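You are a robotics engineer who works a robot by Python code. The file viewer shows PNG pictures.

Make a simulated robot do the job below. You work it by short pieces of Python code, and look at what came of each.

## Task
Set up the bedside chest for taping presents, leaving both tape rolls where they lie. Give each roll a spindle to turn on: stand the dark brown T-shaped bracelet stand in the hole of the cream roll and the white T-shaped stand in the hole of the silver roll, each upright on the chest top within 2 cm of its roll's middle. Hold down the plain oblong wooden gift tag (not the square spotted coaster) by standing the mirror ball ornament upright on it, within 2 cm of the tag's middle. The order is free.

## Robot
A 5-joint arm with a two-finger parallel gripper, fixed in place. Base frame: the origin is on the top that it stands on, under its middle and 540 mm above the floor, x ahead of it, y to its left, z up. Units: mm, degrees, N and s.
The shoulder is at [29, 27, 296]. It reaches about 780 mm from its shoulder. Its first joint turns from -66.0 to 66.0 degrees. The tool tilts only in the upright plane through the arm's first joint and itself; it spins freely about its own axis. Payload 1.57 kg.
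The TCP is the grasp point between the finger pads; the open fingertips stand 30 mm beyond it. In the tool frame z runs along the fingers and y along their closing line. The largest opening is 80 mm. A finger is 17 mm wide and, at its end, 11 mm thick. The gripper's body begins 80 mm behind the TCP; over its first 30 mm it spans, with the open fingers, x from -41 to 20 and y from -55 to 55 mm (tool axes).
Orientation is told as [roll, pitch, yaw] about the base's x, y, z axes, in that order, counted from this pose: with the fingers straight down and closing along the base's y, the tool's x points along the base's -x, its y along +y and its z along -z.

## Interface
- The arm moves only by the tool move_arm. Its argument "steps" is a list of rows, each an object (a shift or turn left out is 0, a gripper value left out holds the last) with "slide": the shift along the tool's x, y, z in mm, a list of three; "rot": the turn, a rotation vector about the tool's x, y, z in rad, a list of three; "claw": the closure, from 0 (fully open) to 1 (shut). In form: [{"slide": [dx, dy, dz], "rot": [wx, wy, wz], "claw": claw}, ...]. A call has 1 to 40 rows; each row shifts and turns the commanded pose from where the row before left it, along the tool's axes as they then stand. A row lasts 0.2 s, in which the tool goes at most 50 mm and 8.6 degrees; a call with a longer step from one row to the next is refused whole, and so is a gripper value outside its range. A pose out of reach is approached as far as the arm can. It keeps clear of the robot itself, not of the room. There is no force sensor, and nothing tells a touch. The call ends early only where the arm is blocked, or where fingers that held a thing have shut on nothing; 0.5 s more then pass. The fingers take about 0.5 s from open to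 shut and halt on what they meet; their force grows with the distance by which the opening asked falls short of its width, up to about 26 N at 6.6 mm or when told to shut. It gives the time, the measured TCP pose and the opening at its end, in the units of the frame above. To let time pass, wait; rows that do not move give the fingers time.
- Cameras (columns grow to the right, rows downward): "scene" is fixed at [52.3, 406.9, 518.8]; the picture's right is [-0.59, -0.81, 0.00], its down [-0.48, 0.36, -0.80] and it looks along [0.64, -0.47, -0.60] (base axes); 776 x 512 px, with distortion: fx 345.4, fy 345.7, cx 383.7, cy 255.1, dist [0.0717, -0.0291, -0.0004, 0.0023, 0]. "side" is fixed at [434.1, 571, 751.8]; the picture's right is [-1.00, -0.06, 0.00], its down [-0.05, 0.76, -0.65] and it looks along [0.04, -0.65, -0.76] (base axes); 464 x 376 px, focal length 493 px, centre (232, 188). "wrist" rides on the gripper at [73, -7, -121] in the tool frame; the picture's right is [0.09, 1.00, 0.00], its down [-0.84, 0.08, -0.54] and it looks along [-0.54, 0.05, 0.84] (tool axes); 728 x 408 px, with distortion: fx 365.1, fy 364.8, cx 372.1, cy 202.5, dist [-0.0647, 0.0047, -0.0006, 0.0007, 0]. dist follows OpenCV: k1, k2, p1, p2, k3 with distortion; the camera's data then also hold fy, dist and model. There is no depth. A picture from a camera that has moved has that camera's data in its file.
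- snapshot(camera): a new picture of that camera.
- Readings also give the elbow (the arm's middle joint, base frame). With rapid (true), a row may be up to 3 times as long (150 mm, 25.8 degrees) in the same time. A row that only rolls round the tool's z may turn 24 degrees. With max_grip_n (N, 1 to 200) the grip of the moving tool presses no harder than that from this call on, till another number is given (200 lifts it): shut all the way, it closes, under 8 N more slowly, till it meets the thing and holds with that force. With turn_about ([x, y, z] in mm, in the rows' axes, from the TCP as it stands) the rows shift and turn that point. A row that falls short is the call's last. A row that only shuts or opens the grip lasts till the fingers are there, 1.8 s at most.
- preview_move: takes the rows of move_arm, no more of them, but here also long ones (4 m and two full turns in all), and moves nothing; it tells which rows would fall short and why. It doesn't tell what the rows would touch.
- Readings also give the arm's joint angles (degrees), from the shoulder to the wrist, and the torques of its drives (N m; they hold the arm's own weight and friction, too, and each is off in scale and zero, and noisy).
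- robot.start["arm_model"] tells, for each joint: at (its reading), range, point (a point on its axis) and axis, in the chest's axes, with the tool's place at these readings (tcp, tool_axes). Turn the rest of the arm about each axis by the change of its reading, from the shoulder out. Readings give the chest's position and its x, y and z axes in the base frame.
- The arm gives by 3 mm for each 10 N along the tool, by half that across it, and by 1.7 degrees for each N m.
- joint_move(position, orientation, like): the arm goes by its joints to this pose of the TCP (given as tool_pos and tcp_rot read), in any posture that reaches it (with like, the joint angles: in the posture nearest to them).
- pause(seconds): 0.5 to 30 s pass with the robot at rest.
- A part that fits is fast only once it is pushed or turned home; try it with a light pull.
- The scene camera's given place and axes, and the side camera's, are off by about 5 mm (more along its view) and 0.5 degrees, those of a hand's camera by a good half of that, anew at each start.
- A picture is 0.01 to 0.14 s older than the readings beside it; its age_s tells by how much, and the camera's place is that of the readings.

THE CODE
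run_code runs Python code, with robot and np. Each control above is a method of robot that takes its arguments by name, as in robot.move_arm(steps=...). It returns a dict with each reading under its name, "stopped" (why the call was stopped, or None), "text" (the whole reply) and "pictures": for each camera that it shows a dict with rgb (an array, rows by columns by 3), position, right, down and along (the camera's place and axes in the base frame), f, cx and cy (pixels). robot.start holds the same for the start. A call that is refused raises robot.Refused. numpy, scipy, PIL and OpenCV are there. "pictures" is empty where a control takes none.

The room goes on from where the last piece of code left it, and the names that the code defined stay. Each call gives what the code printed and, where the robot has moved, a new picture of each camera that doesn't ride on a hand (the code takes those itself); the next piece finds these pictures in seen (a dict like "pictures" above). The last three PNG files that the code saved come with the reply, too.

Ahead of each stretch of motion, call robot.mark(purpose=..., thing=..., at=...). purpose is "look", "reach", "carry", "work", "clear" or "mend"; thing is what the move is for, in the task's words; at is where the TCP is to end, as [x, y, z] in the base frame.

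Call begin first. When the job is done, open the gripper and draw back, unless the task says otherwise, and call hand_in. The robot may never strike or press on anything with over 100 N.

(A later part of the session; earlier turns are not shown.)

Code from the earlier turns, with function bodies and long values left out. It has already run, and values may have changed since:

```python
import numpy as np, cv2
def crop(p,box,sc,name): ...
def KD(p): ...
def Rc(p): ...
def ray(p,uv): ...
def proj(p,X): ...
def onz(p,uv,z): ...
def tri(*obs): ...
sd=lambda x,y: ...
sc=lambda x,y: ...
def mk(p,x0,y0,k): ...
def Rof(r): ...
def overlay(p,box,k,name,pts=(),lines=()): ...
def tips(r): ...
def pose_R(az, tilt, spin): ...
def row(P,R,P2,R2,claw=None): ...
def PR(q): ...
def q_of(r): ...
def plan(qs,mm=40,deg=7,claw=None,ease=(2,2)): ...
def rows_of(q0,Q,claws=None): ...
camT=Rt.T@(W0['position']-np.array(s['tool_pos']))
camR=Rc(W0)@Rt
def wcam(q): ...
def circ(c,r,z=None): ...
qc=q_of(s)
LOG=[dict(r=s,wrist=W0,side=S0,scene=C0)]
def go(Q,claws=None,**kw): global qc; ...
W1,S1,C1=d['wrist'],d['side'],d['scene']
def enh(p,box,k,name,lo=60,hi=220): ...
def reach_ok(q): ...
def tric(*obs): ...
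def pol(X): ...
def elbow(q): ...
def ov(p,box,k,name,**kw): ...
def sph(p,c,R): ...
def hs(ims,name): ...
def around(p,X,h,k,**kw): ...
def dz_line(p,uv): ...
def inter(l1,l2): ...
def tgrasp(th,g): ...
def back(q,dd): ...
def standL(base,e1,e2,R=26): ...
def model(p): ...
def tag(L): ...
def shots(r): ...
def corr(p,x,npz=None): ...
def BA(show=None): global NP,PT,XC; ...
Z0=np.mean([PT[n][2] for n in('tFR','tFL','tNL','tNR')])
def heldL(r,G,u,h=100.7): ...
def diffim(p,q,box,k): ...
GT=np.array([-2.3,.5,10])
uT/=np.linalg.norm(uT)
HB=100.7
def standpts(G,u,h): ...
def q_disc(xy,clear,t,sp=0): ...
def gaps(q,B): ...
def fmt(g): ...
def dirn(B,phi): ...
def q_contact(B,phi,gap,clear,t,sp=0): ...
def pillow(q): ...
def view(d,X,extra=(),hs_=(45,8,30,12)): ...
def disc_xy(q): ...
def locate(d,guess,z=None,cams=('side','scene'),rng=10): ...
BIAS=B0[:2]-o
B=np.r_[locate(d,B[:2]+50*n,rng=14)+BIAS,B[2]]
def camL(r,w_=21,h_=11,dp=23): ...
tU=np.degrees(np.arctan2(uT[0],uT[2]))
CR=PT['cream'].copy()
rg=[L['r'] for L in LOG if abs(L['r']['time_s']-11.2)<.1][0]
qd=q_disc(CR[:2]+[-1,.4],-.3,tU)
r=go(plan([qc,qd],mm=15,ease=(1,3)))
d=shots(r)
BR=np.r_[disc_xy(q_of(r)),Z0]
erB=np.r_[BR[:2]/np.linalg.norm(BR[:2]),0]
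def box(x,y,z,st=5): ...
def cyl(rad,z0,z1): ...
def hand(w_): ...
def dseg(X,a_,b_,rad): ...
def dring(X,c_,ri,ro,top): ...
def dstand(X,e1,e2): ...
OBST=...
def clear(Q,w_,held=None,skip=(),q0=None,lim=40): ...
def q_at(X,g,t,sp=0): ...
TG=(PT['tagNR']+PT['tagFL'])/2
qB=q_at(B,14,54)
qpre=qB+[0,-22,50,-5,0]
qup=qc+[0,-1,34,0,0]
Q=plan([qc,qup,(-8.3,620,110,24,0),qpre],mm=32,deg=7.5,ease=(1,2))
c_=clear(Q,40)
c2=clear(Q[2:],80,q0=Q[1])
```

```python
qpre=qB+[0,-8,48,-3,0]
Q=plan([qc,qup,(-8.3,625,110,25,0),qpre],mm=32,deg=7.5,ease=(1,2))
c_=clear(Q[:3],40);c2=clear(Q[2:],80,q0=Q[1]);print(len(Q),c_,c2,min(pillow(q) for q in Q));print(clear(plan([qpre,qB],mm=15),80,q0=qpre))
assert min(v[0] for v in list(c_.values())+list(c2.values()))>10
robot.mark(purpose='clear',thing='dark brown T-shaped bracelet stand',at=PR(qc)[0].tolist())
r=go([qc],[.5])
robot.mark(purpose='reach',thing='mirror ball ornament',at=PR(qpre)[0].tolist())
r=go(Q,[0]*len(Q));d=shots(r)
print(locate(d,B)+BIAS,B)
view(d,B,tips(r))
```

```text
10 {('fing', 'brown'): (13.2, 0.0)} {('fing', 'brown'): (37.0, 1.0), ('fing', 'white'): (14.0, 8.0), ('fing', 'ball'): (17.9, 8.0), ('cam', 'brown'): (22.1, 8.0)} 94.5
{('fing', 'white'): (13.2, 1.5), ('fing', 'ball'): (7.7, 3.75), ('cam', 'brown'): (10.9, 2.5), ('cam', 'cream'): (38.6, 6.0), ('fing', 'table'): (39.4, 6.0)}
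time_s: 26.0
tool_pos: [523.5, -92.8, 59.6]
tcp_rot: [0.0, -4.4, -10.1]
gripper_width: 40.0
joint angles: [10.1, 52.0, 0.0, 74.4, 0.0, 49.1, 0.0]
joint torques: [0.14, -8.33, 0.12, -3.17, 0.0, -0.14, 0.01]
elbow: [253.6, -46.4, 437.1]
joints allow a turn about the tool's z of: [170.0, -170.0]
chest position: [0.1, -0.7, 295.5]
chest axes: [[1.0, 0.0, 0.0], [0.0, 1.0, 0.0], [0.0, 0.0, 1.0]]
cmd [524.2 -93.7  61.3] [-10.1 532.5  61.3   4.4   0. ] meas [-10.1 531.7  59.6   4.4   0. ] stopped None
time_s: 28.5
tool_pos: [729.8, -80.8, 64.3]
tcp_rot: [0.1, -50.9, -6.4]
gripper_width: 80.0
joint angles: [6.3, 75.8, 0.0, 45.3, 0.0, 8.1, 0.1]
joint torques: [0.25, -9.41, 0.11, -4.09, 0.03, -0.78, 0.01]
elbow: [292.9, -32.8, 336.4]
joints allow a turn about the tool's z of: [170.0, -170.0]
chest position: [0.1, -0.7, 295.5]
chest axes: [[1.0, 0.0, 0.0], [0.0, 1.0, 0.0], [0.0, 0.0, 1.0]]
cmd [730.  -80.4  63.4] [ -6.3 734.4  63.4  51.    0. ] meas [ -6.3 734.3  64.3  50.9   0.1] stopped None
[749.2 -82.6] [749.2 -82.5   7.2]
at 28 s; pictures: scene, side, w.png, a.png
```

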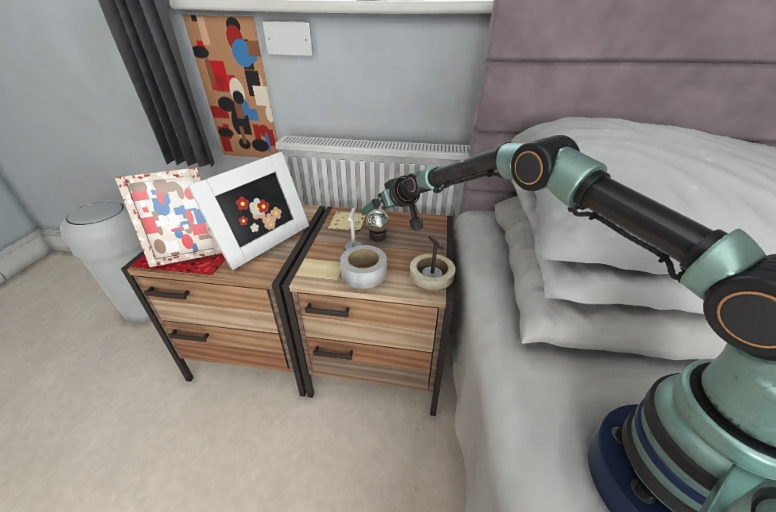

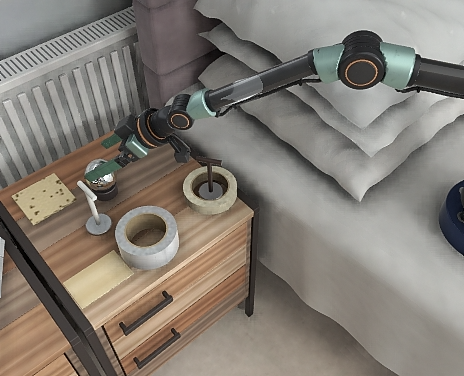

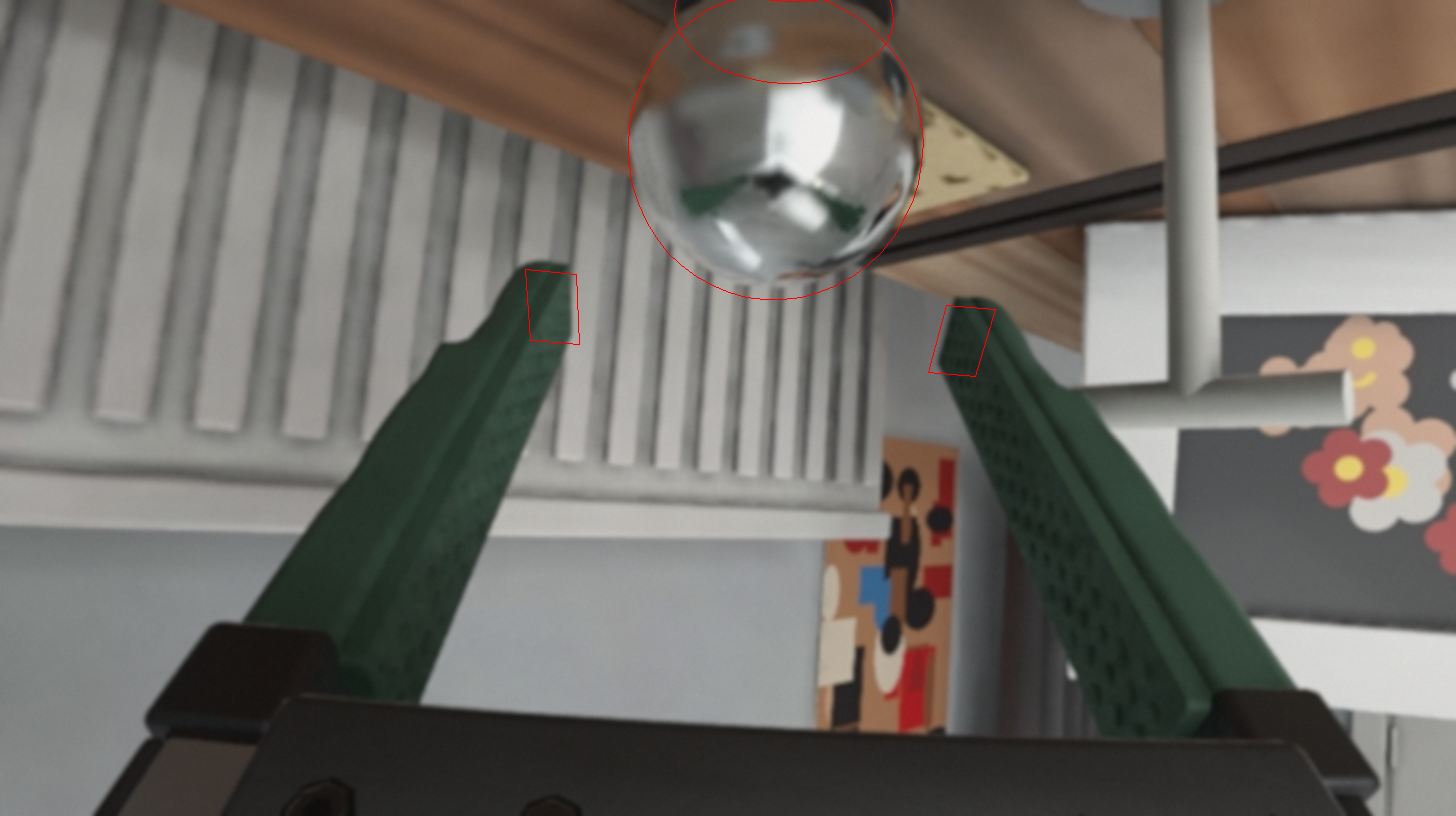

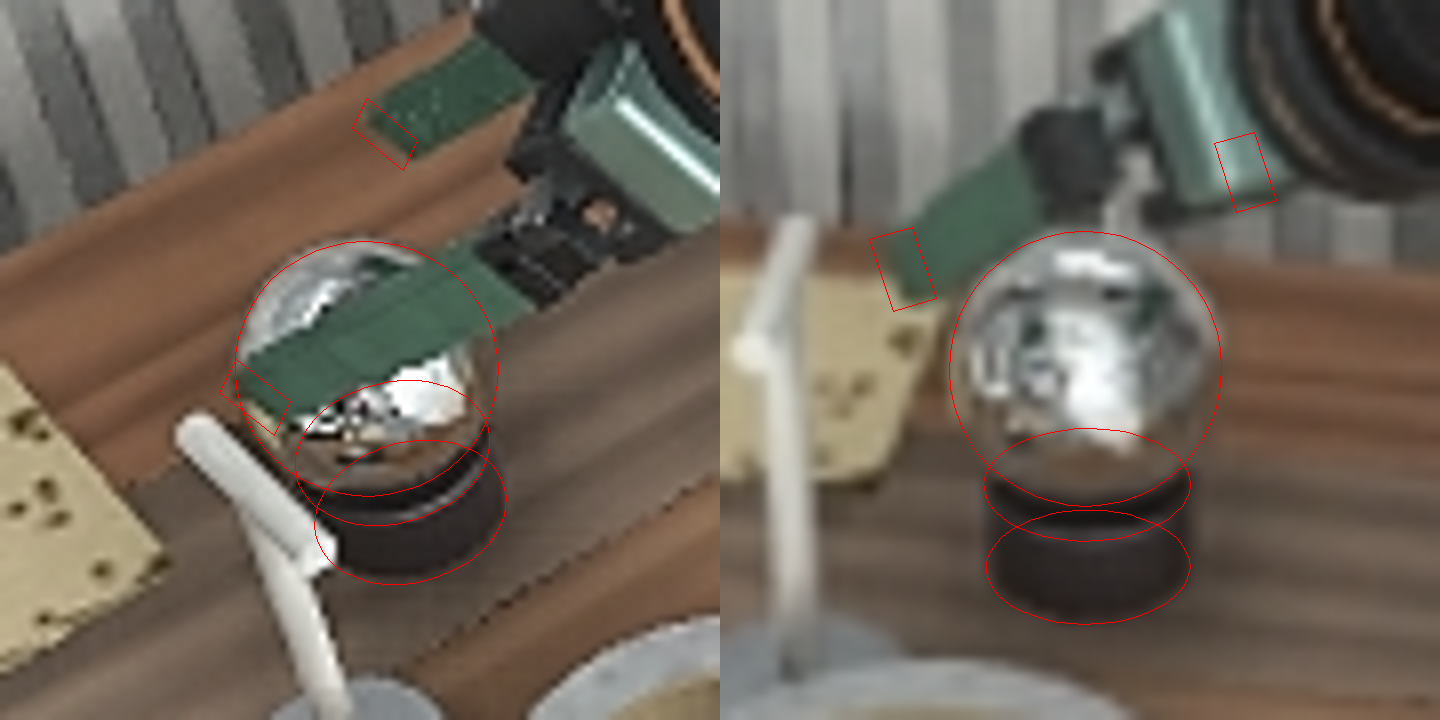

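```python
qB=q_at(B,12,54);Q=plan([qc,qB],mm=16,ease=(1,2));print(clear(Q,80),min(pillow(q) for q in Q),elbow(qB))
robot.mark(purpose='reach',thing='mirror ball ornament',at=PR(qB)[0].tolist())
r=go(Q);d=shots(r)
view(d,B,tips(r))
```

```text
{('fing', 'white'): (13.1, 1.0), ('fing', 'ball'): (7.7, 3.0), ('cam', 'brown'): (11.2, 1.75), ('fing', 'table'): (38.2, 5.0), ('cam', 'cream'): (37.6, 5.0)} 51.8 (array([299.2, 275.3]), array([570.1, 140.6]), np.float64(552.3))
time_s: 29.8
tool_pos: [739.1, -82.3, 14.8]
tcp_rot: [-0.1, -54.2, -6.3]
gripper_width: 80.0
joint angles: [6.4, 89.5, 0.0, 31.2, 0.0, 5.2, 0.0]
joint torques: [0.21, -9.54, 0.06, -4.45, 0.02, -0.81, -0.01]
elbow: [293.5, -34.2, 272.8]
joints allow a turn about the tool's z of: [170.0, -170.0]
chest position: [0.1, -0.7, 295.5]
chest axes: [[1.0, 0.0, 0.0], [0.0, 1.0, 0.0], [0.0, 0.0, 1.0]]
cmd [739.6 -81.5  14.2] [ -6.3 744.   14.2  54.    0. ] meas [ -6.4 743.7  14.8  54.2  -0. ] stopped None
at 30 s; pictures: scene, side, w.png, a.png
```

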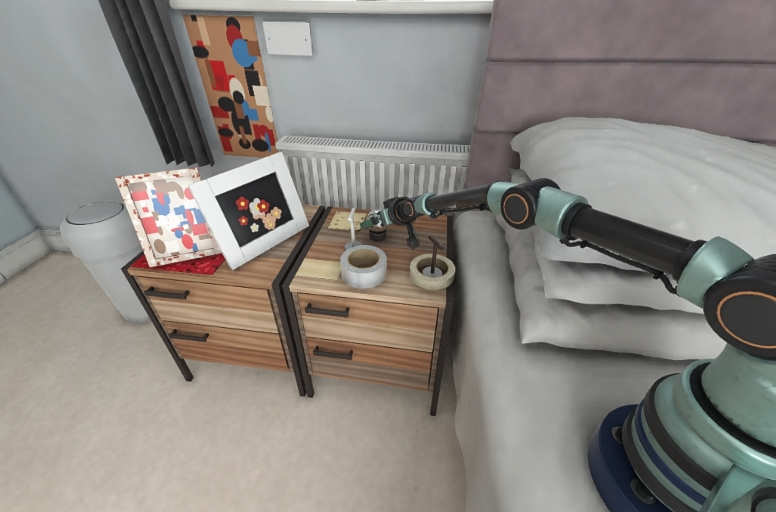

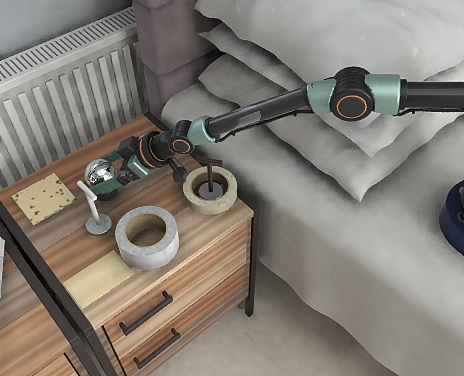

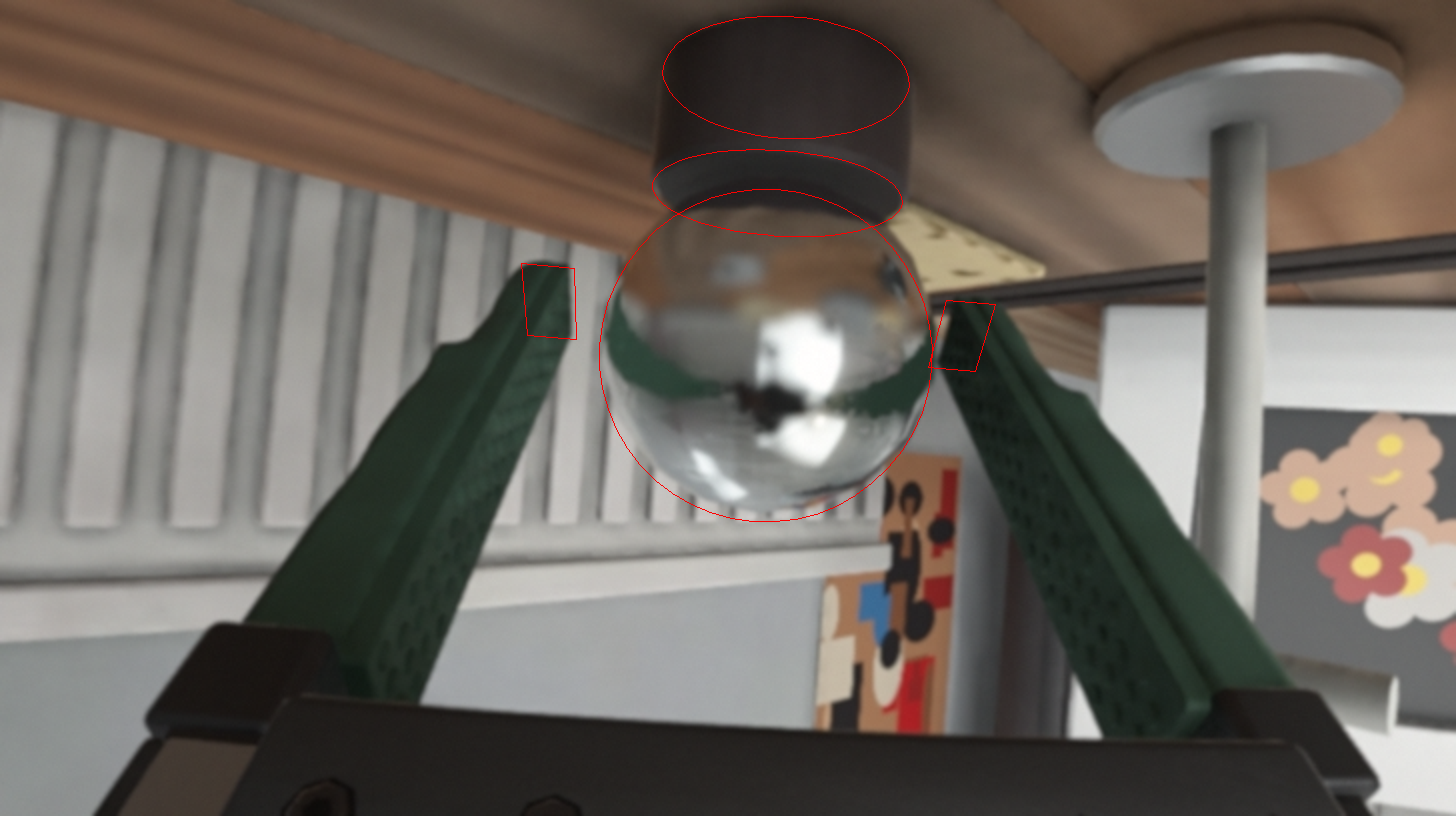

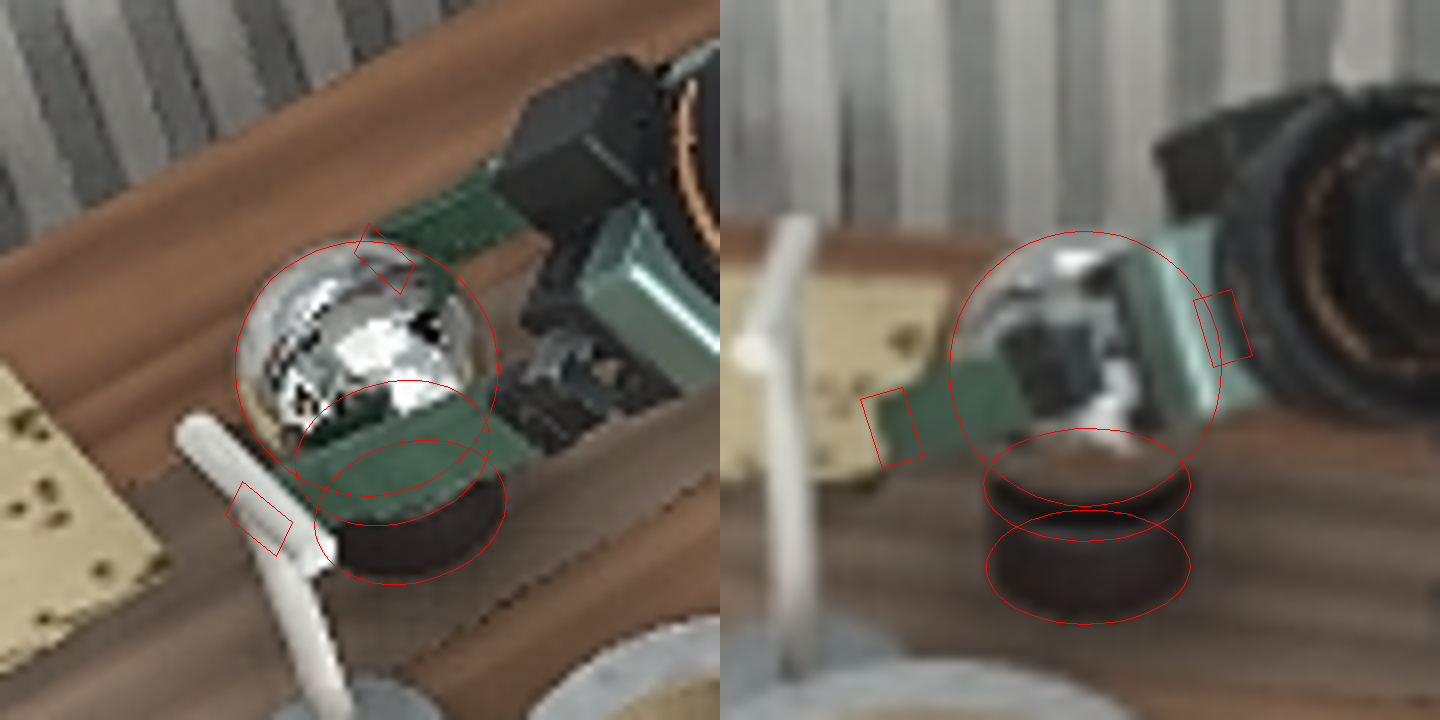

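```python
robot.mark(purpose='reach',thing='mirror ball ornament',at=PR(qc)[0].tolist())
r=go([qc],[1],max_grip_n=18);d=shots(r);dBall=d
P,R=PR(qc)
sp_=np.random.RandomState(0).randn(600,3);sp_=sp_/np.linalg.norm(sp_,axis=1)[:,None]*32
heldB=(np.vstack([B+sp_]+[circ(B,k,Z0) for k in(5,12,19,25)]+[circ(B,25,Z0+k) for k in(8,16,24)])-P)@R
qT=q_at(np.r_[TG[:2],B[2]+3],12,54);qTh=qT+[0,0,24,0,0]
Q=plan([qc,qc+[0,-3,75,0,0],(-3.2,728,142,54,0),(1,720,156,54,0),(6,716,140,54,0),qT+[-.1,0,72,0,0],qTh],mm=32,ease=(2,2))
print(len(Q),clear(Q,64,heldB,skip=('ball',)),min(pillow(q) for q in Q))
view(d,B,tips(r))
```

```text
time_s: 30.7
tool_pos: [739.3, -82.3, 15.1]
tcp_rot: [-0.1, -54.2, -6.2]
gripper_width: 63.1
joint angles: [6.4, 89.6, 0.0, 31.2, 0.0, 5.1, -0.1]
joint torques: [0.22, -9.67, 0.1, -4.07, 0.02, -0.69, 0.01]
elbow: [293.5, -34.2, 272.8]
joints allow a turn about the tool's z of: [170.0, -170.0]
chest position: [0.1, -0.7, 295.5]
chest axes: [[1.0, 0.0, 0.0], [0.0, 1.0, 0.0], [0.0, 0.0, 1.0]]
cmd [739.6 -81.5  14.2] [ -6.3 744.   14.2  54.    0. ] meas [ -6.4 743.9  15.1  54.2  -0.1] stopped None
15 {('fing', 'white'): (17.0, 2.5), ('fing', 'table'): (38.2, 0.0), ('cam', 'brown'): (13.9, 2.25), ('cam', 'cream'): (37.6, 0.0), ('held', 'white'): (14.7, 5.75), ('held', 'table'): (-0.0, 0.0), ('held', 'silver'): (30.9, 13.5), ('fing', 'silver'): (39.3, 15.0)} 60.4
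at 31 s; pictures: scene, side, w.png, a.png
```

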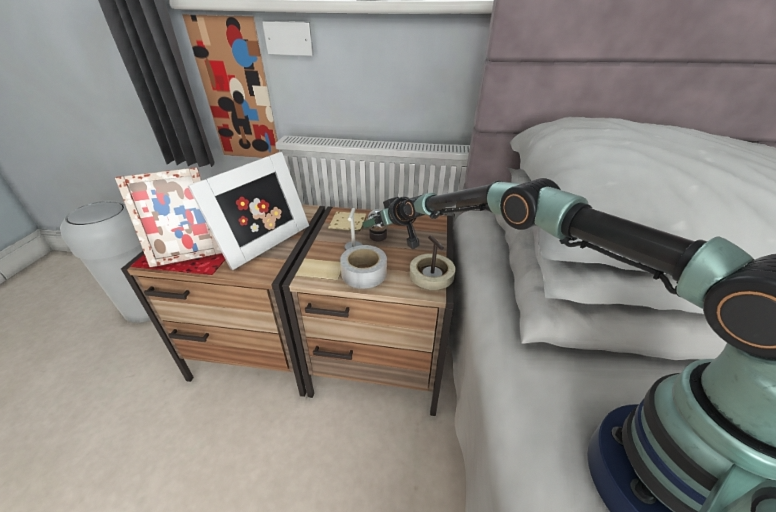

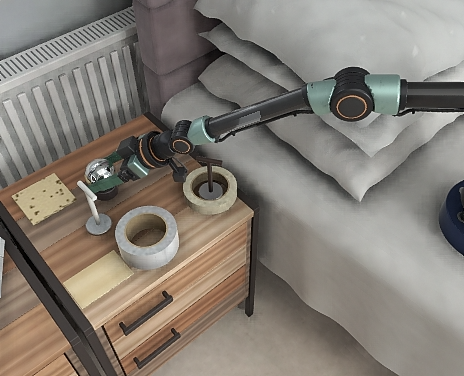

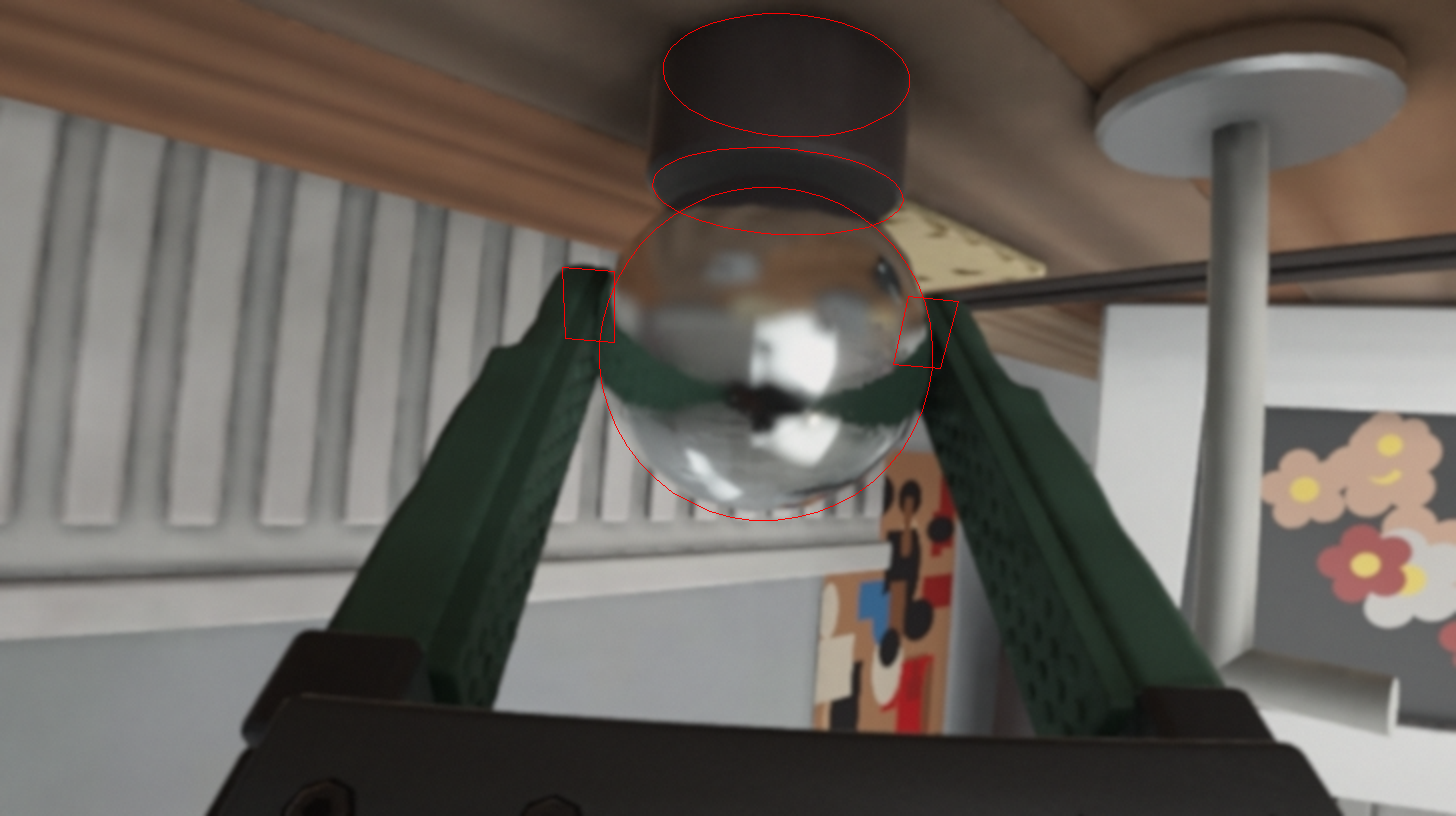

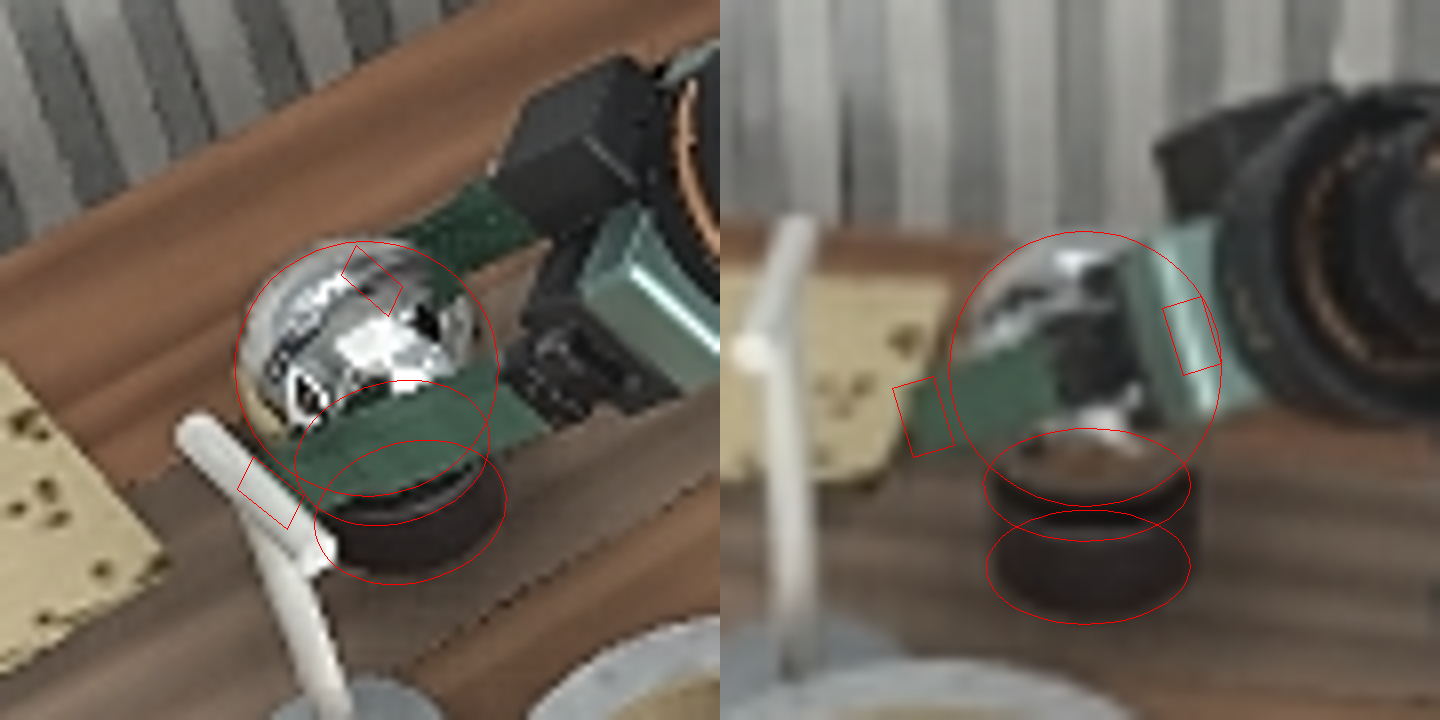

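```python
print('frame near corner',pol(onz(corr(C1,XC),(233,269),Z0)))
Q=plan([qc,qc+[0,-3,80,0,0],(-3.4,728,150,54,0),(1,720,163,54,0),(6,716,148,54,0),qT+[-.1,0,76,0,0],qTh],mm=32,ease=(2,2))
c_=clear(Q,64,heldB,skip=('ball','table'));print(len(Q),c_);assert min(v[0] for v in c_.values())>10
robot.mark(purpose='carry',thing='mirror ball ornament',at=PR(qTh)[0].tolist())
r=go(Q);d=shots(r)
Bpick=B.copy();B=np.array(r['tool_pos'])+12*Rof(r)[:,2]
TAG=[PT['tagNR'],PT['tagNL'],PT['tagFL'],PT['tagFL']+PT['tagNR']-PT['tagNL'],PT['tagNR']]
def view2(d,X,L,hs_=(45,8,30,12)):
    ov(d['wrist'],(0,0,728,408),2,'w.png',lines=L)
    hs([around(d['side'],X,hs_[0],hs_[1],lines=L),around(d['scene'],X,hs_[2],hs_[3],lines=L)],'a.png')
view2(d,B-[0,0,40],[TAG,circ(B,25,B[2]-56)],(60,6,40,9))
```

```text
frame near corner [ 19.7 901.  -48.9]
15 {('fing', 'white'): (17.1, 2.5), ('cam', 'brown'): (14.1, 2.25), ('cam', 'cream'): (37.6, 0.0), ('held', 'white'): (21.3, 5.5), ('held', 'silver'): (31.0, 13.5), ('fing', 'silver'): (39.3, 15.0)}
time_s: 34.1
tool_pos: [703.7, 120.8, 41.7]
tcp_rot: [0.3, -54.1, 9.4]
gripper_width: 63.1
joint angles: [-9.8, 74.0, 0.0, 56.3, 0.0, -4.5, 0.2]
joint torques: [0.19, -10.58, 0.14, -4.47, 0.02, -0.9, 0.01]
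elbow: [292.2, 50.2, 345.4]
joints allow a turn about the tool's z of: [170.0, -170.0]
chest position: [0.1, -0.7, 295.5]
chest axes: [[1.0, 0.0, 0.0], [0.0, 1.0, 0.0], [0.0, 0.0, 1.0]]
cmd [704.8 122.3  41.2] [  9.8 715.3  41.2  54.    0. ] meas [  9.7 714.   41.7  54.1   0.2] stopped None
at 34 s; pictures: scene, side, w.png, a.png
```

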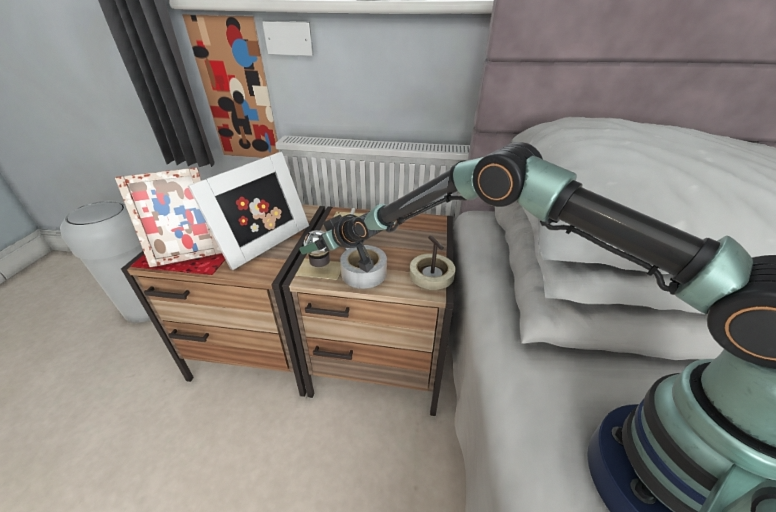

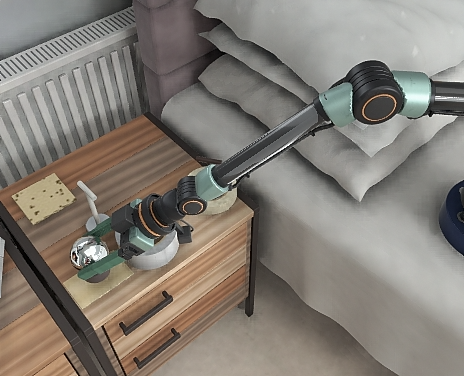

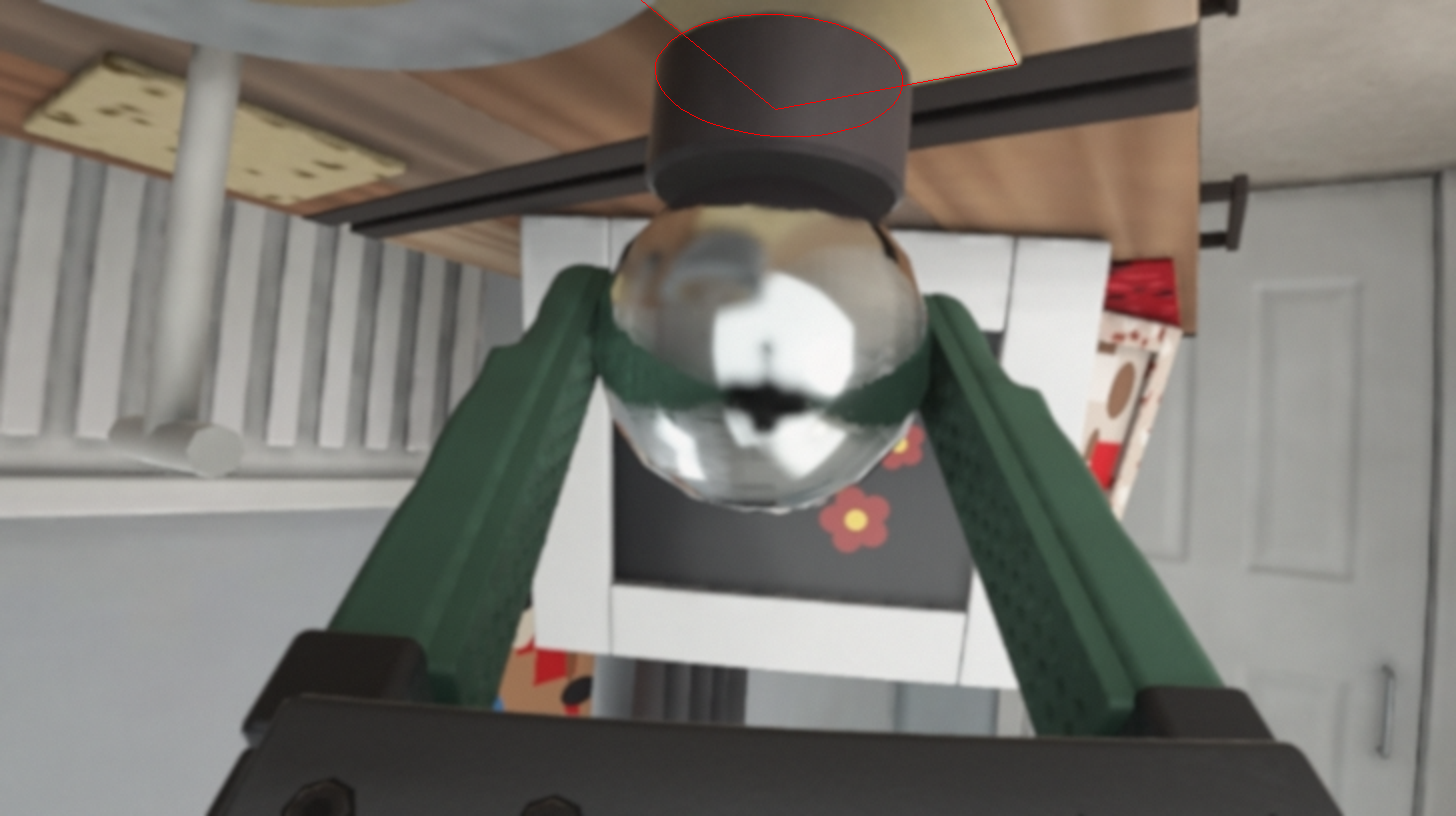

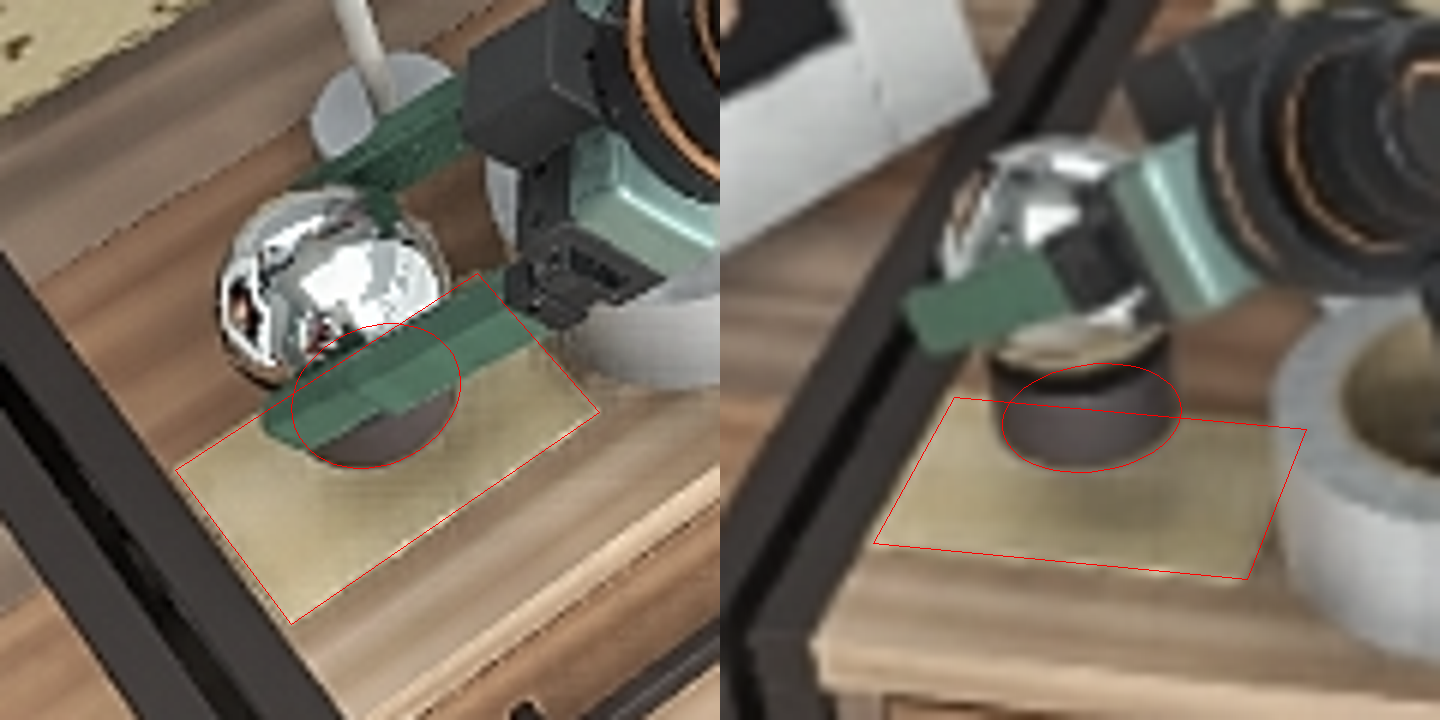

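```python
qT2=qT+[0,0,-.8,0,0]
robot.mark(purpose='carry',thing='mirror ball ornament',at=PR(qT2)[0].tolist())
r=go(plan([qc,qT2],mm=12,ease=(1,3)));d=shots(r)
B=np.array(r['tool_pos'])+12*Rof(r)[:,2]
view2(d,B-[0,0,40],[TAG,circ(B,25,B[2]-56)],(60,6,40,9))
```

```text
time_s: 35.4
tool_pos: [705.0, 122.1, 16.7]
tcp_rot: [0.3, -54.1, 9.4]
gripper_width: 63.1
joint angles: [-9.8, 78.7, 0.0, 52.2, 0.0, -5.1, 0.2]
joint torques: [0.3, -9.83, 0.06, -3.88, 0.03, -0.88, 0.0]
elbow: [295.0, 53.0, 322.7]
joints allow a turn about the tool's z of: [170.0, -170.0]
chest position: [0.1, -0.7, 295.5]
chest axes: [[1.0, 0.0, 0.0], [0.0, 1.0, 0.0], [0.0, 0.0, 1.0]]
cmd [704.8 122.3  16.4] [  9.8 715.3  16.4  54.    0. ] meas [  9.8 715.5  16.7  54.1   0.2] stopped None
at 35 s; pictures: scene, side, w.png, a.png
```

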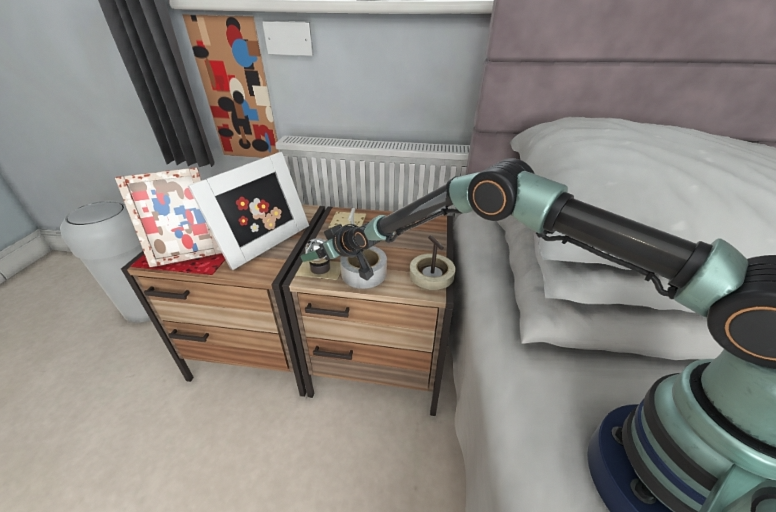

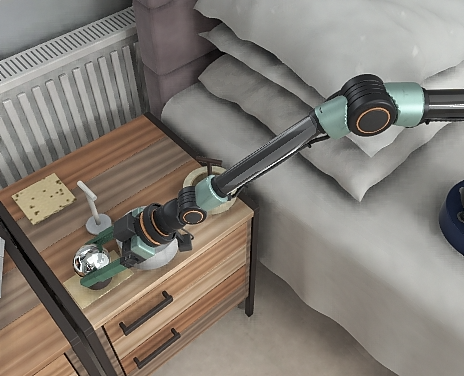

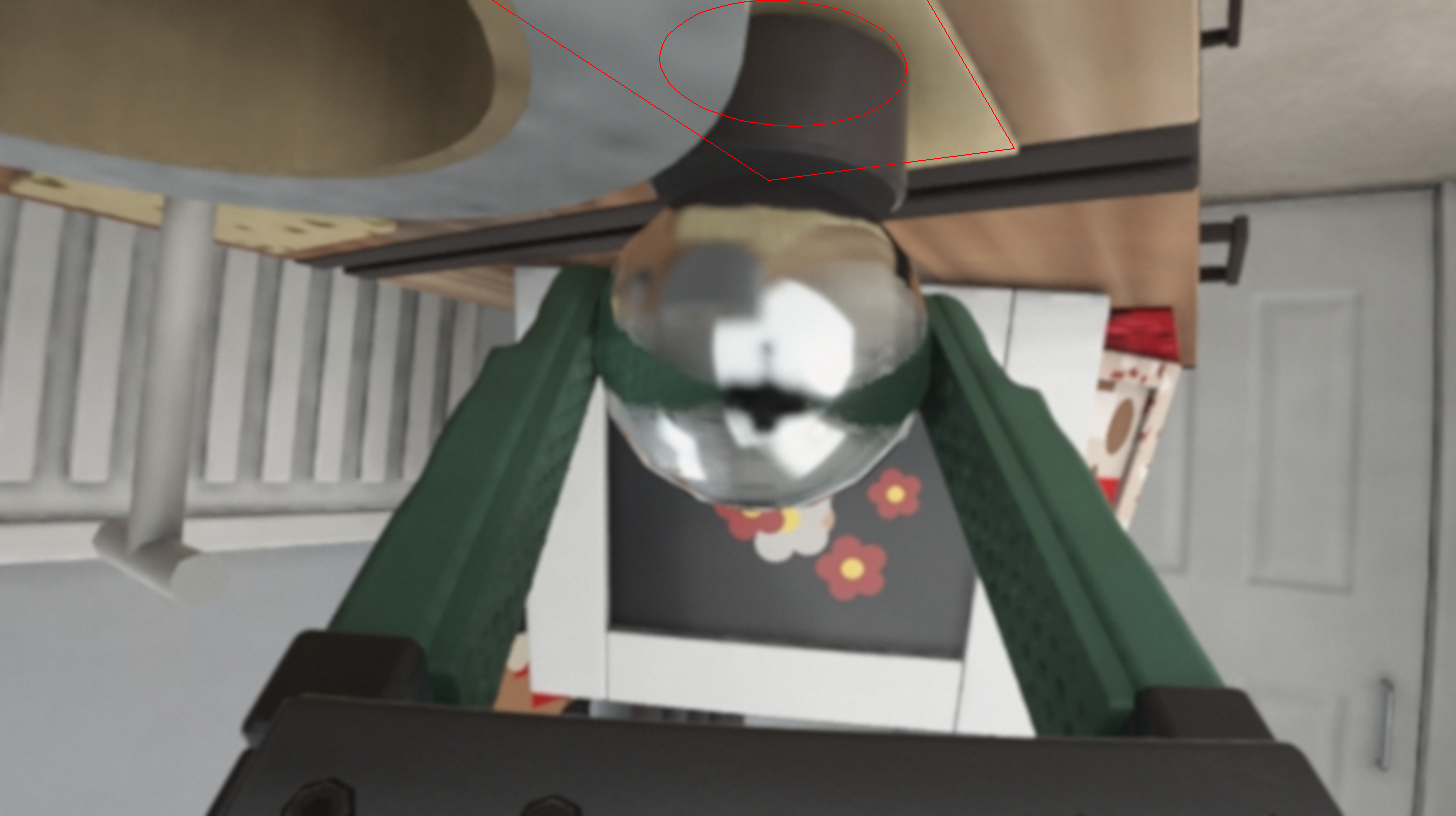

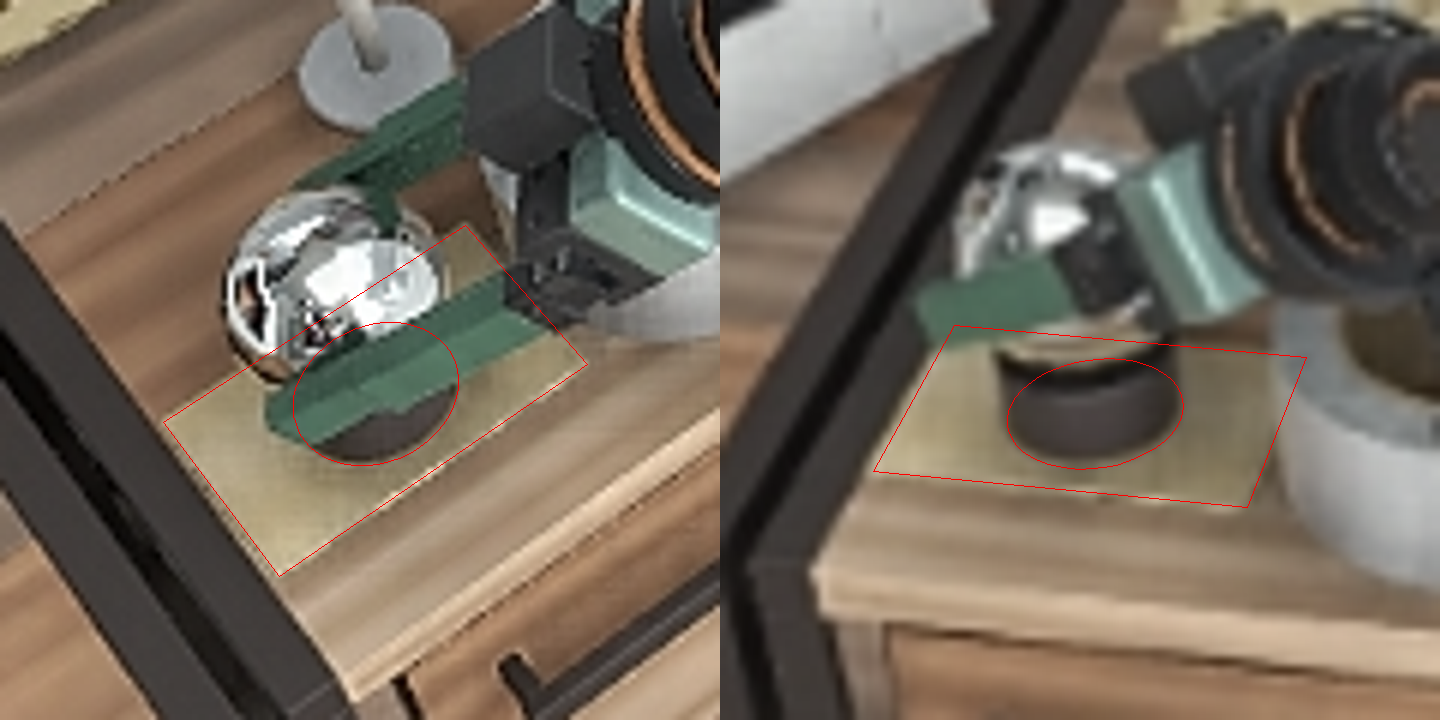

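```python
WS=PT['wbase'].copy();SV=PT['silver'].copy()
OBST['wbar']=lambda X:dseg(X,PT['wnear'],PT['wfar'],5)
for t in(48,52):
  for zg in(18,24):
    q=q_at(np.r_[WS[:2],zg],12,t);q2=q_at(np.r_[SV[:2],zg],12,t)
    print(t,zg,elbow(q)[::2],clear([q],40,q0=q),clear([q],20,q0=q).get(('fing','wbar')),'\n    ',clear([q2],40,q0=q2,skip=('white','wbar')))
qW=q_at(np.r_[WS[:2],20],12,52);qWp=back(qW,44)+[0,-8,-2,0,0]
qo=back(qc,58)+[-.15,0,6,-.5,0]
Q=plan([qc,qo,(5.5,660,60,52.7,0),qWp+[.7,-18,5,0,0],qWp],mm=30,ease=(2,2))
for i,q in enumerate(Q): print(q,clear([q],80,q0=Q[i-1] if i else qc,lim=30),clear([q],40,q0=Q[i-1] if i else qc,lim=30).get(('fing','ball')))
```

```text
48 18 (array([300. , 297.6]), np.float64(548.8)) {('fing', 'white'): (4.8, 0.0), ('fing', 'silver'): (36.9, 0.0), ('fing', 'wbar'): (4.8, 0.0), ('cam', 'silver'): (39.4, 0.0)} (4.7, 1.0) 
     {('fing', 'silver'): (5.2, 1.0)}
48 24 (array([299.9, 303.4]), np.float64(547.4)) {('fing', 'white'): (0.5, 0.0), ('fing', 'wbar'): (0.5, 0.0)} (0.3, 1.0) 
     {('fing', 'silver'): (7.6, 1.0)}
52 18 (array([299.8, 305.1]), np.float64(541.8)) {('fing', 'white'): (7.7, 0.0), ('fing', 'silver'): (35.1, 1.0), ('fing', 'wbar'): (7.7, 0.0), ('cam', 'silver'): (29.0, 1.0)} (7.6, 0.0) 
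     {('fing', 'silver'): (4.9, 1.0)}
52 24 (array([299.6, 310.6]), np.float64(540.3)) {('fing', 'white'): (3.2, 1.0), ('fing', 'silver'): (39.8, 1.0), ('fing', 'wbar'): (3.2, 1.0), ('cam', 'silver'): (35.0, 1.0)} (3.0, 0.0) 
     {('fing', 'silver'): (7.8, 0.0)}
[  9.8 708.7  22.4  54.    0. ] {('fing', 'silver'): (18.4, 0.0), ('fing', 'ball'): (7.4, 0.0), ('cam', 'silver'): (23.3, 0.0)} (-12.6, 0.25)
[  9.8 695.4  34.3  53.9   0. ] {('fing', 'silver'): (19.4, 0.0), ('fing', 'ball'): (7.4, 0.0)} (-12.5, 0.0)
[  9.8 675.2  51.8  53.7   0. ] {('fing', 'silver'): (22.7, 0.0), ('fing', 'ball'): (8.6, 0.0)} (-10.5, 0.0)
[  8.2 662.8  58.9  53.1   0. ] {('fing', 'silver'): (27.5, 0.0), ('fing', 'ball'): (19.4, 0.5)} (7.9, 0.0)
[  5.9 660.1  60.   52.8   0. ] {('fing', 'ball'): (18.2, 0.5)} (17.0, 0.0)
[  3.6 662.1  59.6  52.4   0. ] {('fing', 'ball'): (18.0, 0.25)} (21.5, 0.0)
[  1.4 669.7  58.1  52.    0. ] {('fing', 'ball'): (21.7, 0.0)} None
[  0.5 682.5  54.8  52.    0. ] {('fing', 'white'): (27.6, 1.0), ('fing', 'wbar'): (27.6, 1.0)} None
[  0.3 690.8  52.5  52.    0. ] {('fing', 'white'): (23.5, 1.0), ('fing', 'wbar'): (23.5, 1.0)} None
at 35 s; pictures: none, as the robot has not moved
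```

```python
ZG=17;qW=q_at(np.r_[WS[:2],ZG],14,54);qS=q_at(np.r_[SV[:2],ZG],14,54);qWp=back(qW,42)+[0,-8,-2,0,0]
print(clear([qW],32,q0=qWp),clear([qS],28,q0=qS,skip=('white','wbar')))
qo=back(qc,58)+[-.1,0,6,0,0]
Q=plan([qc,qo,(5.5,660,58,54,0),qWp+[.7,-16,4,0,0],qWp],mm=30,ease=(2,2))
c_=clear(Q,80);print(len(Q),c_);assert min(v[0] for v in c_.values())>6
robot.mark(purpose='clear',thing='mirror ball ornament',at=PR(qo)[0].tolist())
r=go([qc],[0])
assert r['gripper_width']>77
robot.mark(purpose='reach',thing='white T-shaped stand',at=PR(qWp)[0].tolist())
r=go(Q,[0]*5+[.6]*(len(Q)-5),max_grip_n=200);d=shots(r)
WL=standL(PT['wbase'],PT['wnear'],PT['wfar'])
view2(d,np.array([715,55,0]),WL+[TAG,circ(B,25,Z0+3),circ(SV,38)]+tips(r),(70,5,45,8))
```

```text
{('fing', 'white'): (9.9, 1.0), ('fing', 'silver'): (28.4, 0.0), ('fing', 'wbar'): (9.9, 1.0), ('cam', 'silver'): (23.9, 1.0)} {('fing', 'silver'): (10.9, 1.0)}
9 {('fing', 'silver'): (18.4, 0.0), ('fing', 'ball'): (7.4, 0.0), ('cam', 'silver'): (23.3, 0.0), ('fing', 'white'): (26.0, 9.0), ('fing', 'wbar'): (26.0, 9.0)}
time_s: 35.9
tool_pos: [704.8, 121.7, 17.0]
tcp_rot: [0.0, -54.0, 9.9]
gripper_width: 79.8
joint angles: [-9.8, 78.6, 0.0, 52.2, 0.0, -4.8, 0.0]
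joint torques: [-0.19, -8.98, 0.14, -4.08, 0.01, -0.79, 0.06]
elbow: [295.0, 53.0, 322.7]
joints allow a turn about the tool's z of: [170.0, -170.0]
chest position: [0.1, -0.7, 295.5]
chest axes: [[1.0, 0.0, 0.0], [0.0, 1.0, 0.0], [0.0, 0.0, 1.0]]
cmd [704.8 122.3  16.4] [  9.8 715.3  16.4  54.    0. ] meas [  9.8 715.2  17.   54.   -0.1] stopped None
time_s: 38.1
tool_pos: [689.5, 2.4, 48.5]
tcp_rot: [-0.3, -53.9, 0.5]
gripper_width: 32.6
joint angles: [-0.2, 67.2, 0.0, 68.3, 0.0, -9.5, -0.1]
joint torques: [0.25, -9.04, 0.12, -3.33, 0.02, -0.76, -0.02]
elbow: [288.6, 1.2, 372.7]
joints allow a turn about the tool's z of: [170.0, -170.0]
chest position: [0.1, -0.7, 295.5]
chest axes: [[1.0, 0.0, 0.0], [0.0, 1.0, 0.0], [0.0, 0.0, 1.0]]
cmd [689.6   3.5  47.9] [  0.3 689.6  47.9  54.    0. ] meas [  0.2 689.5  48.5  53.9  -0.2] stopped None
at 38 s; pictures: scene, side, w.png, a.png
```

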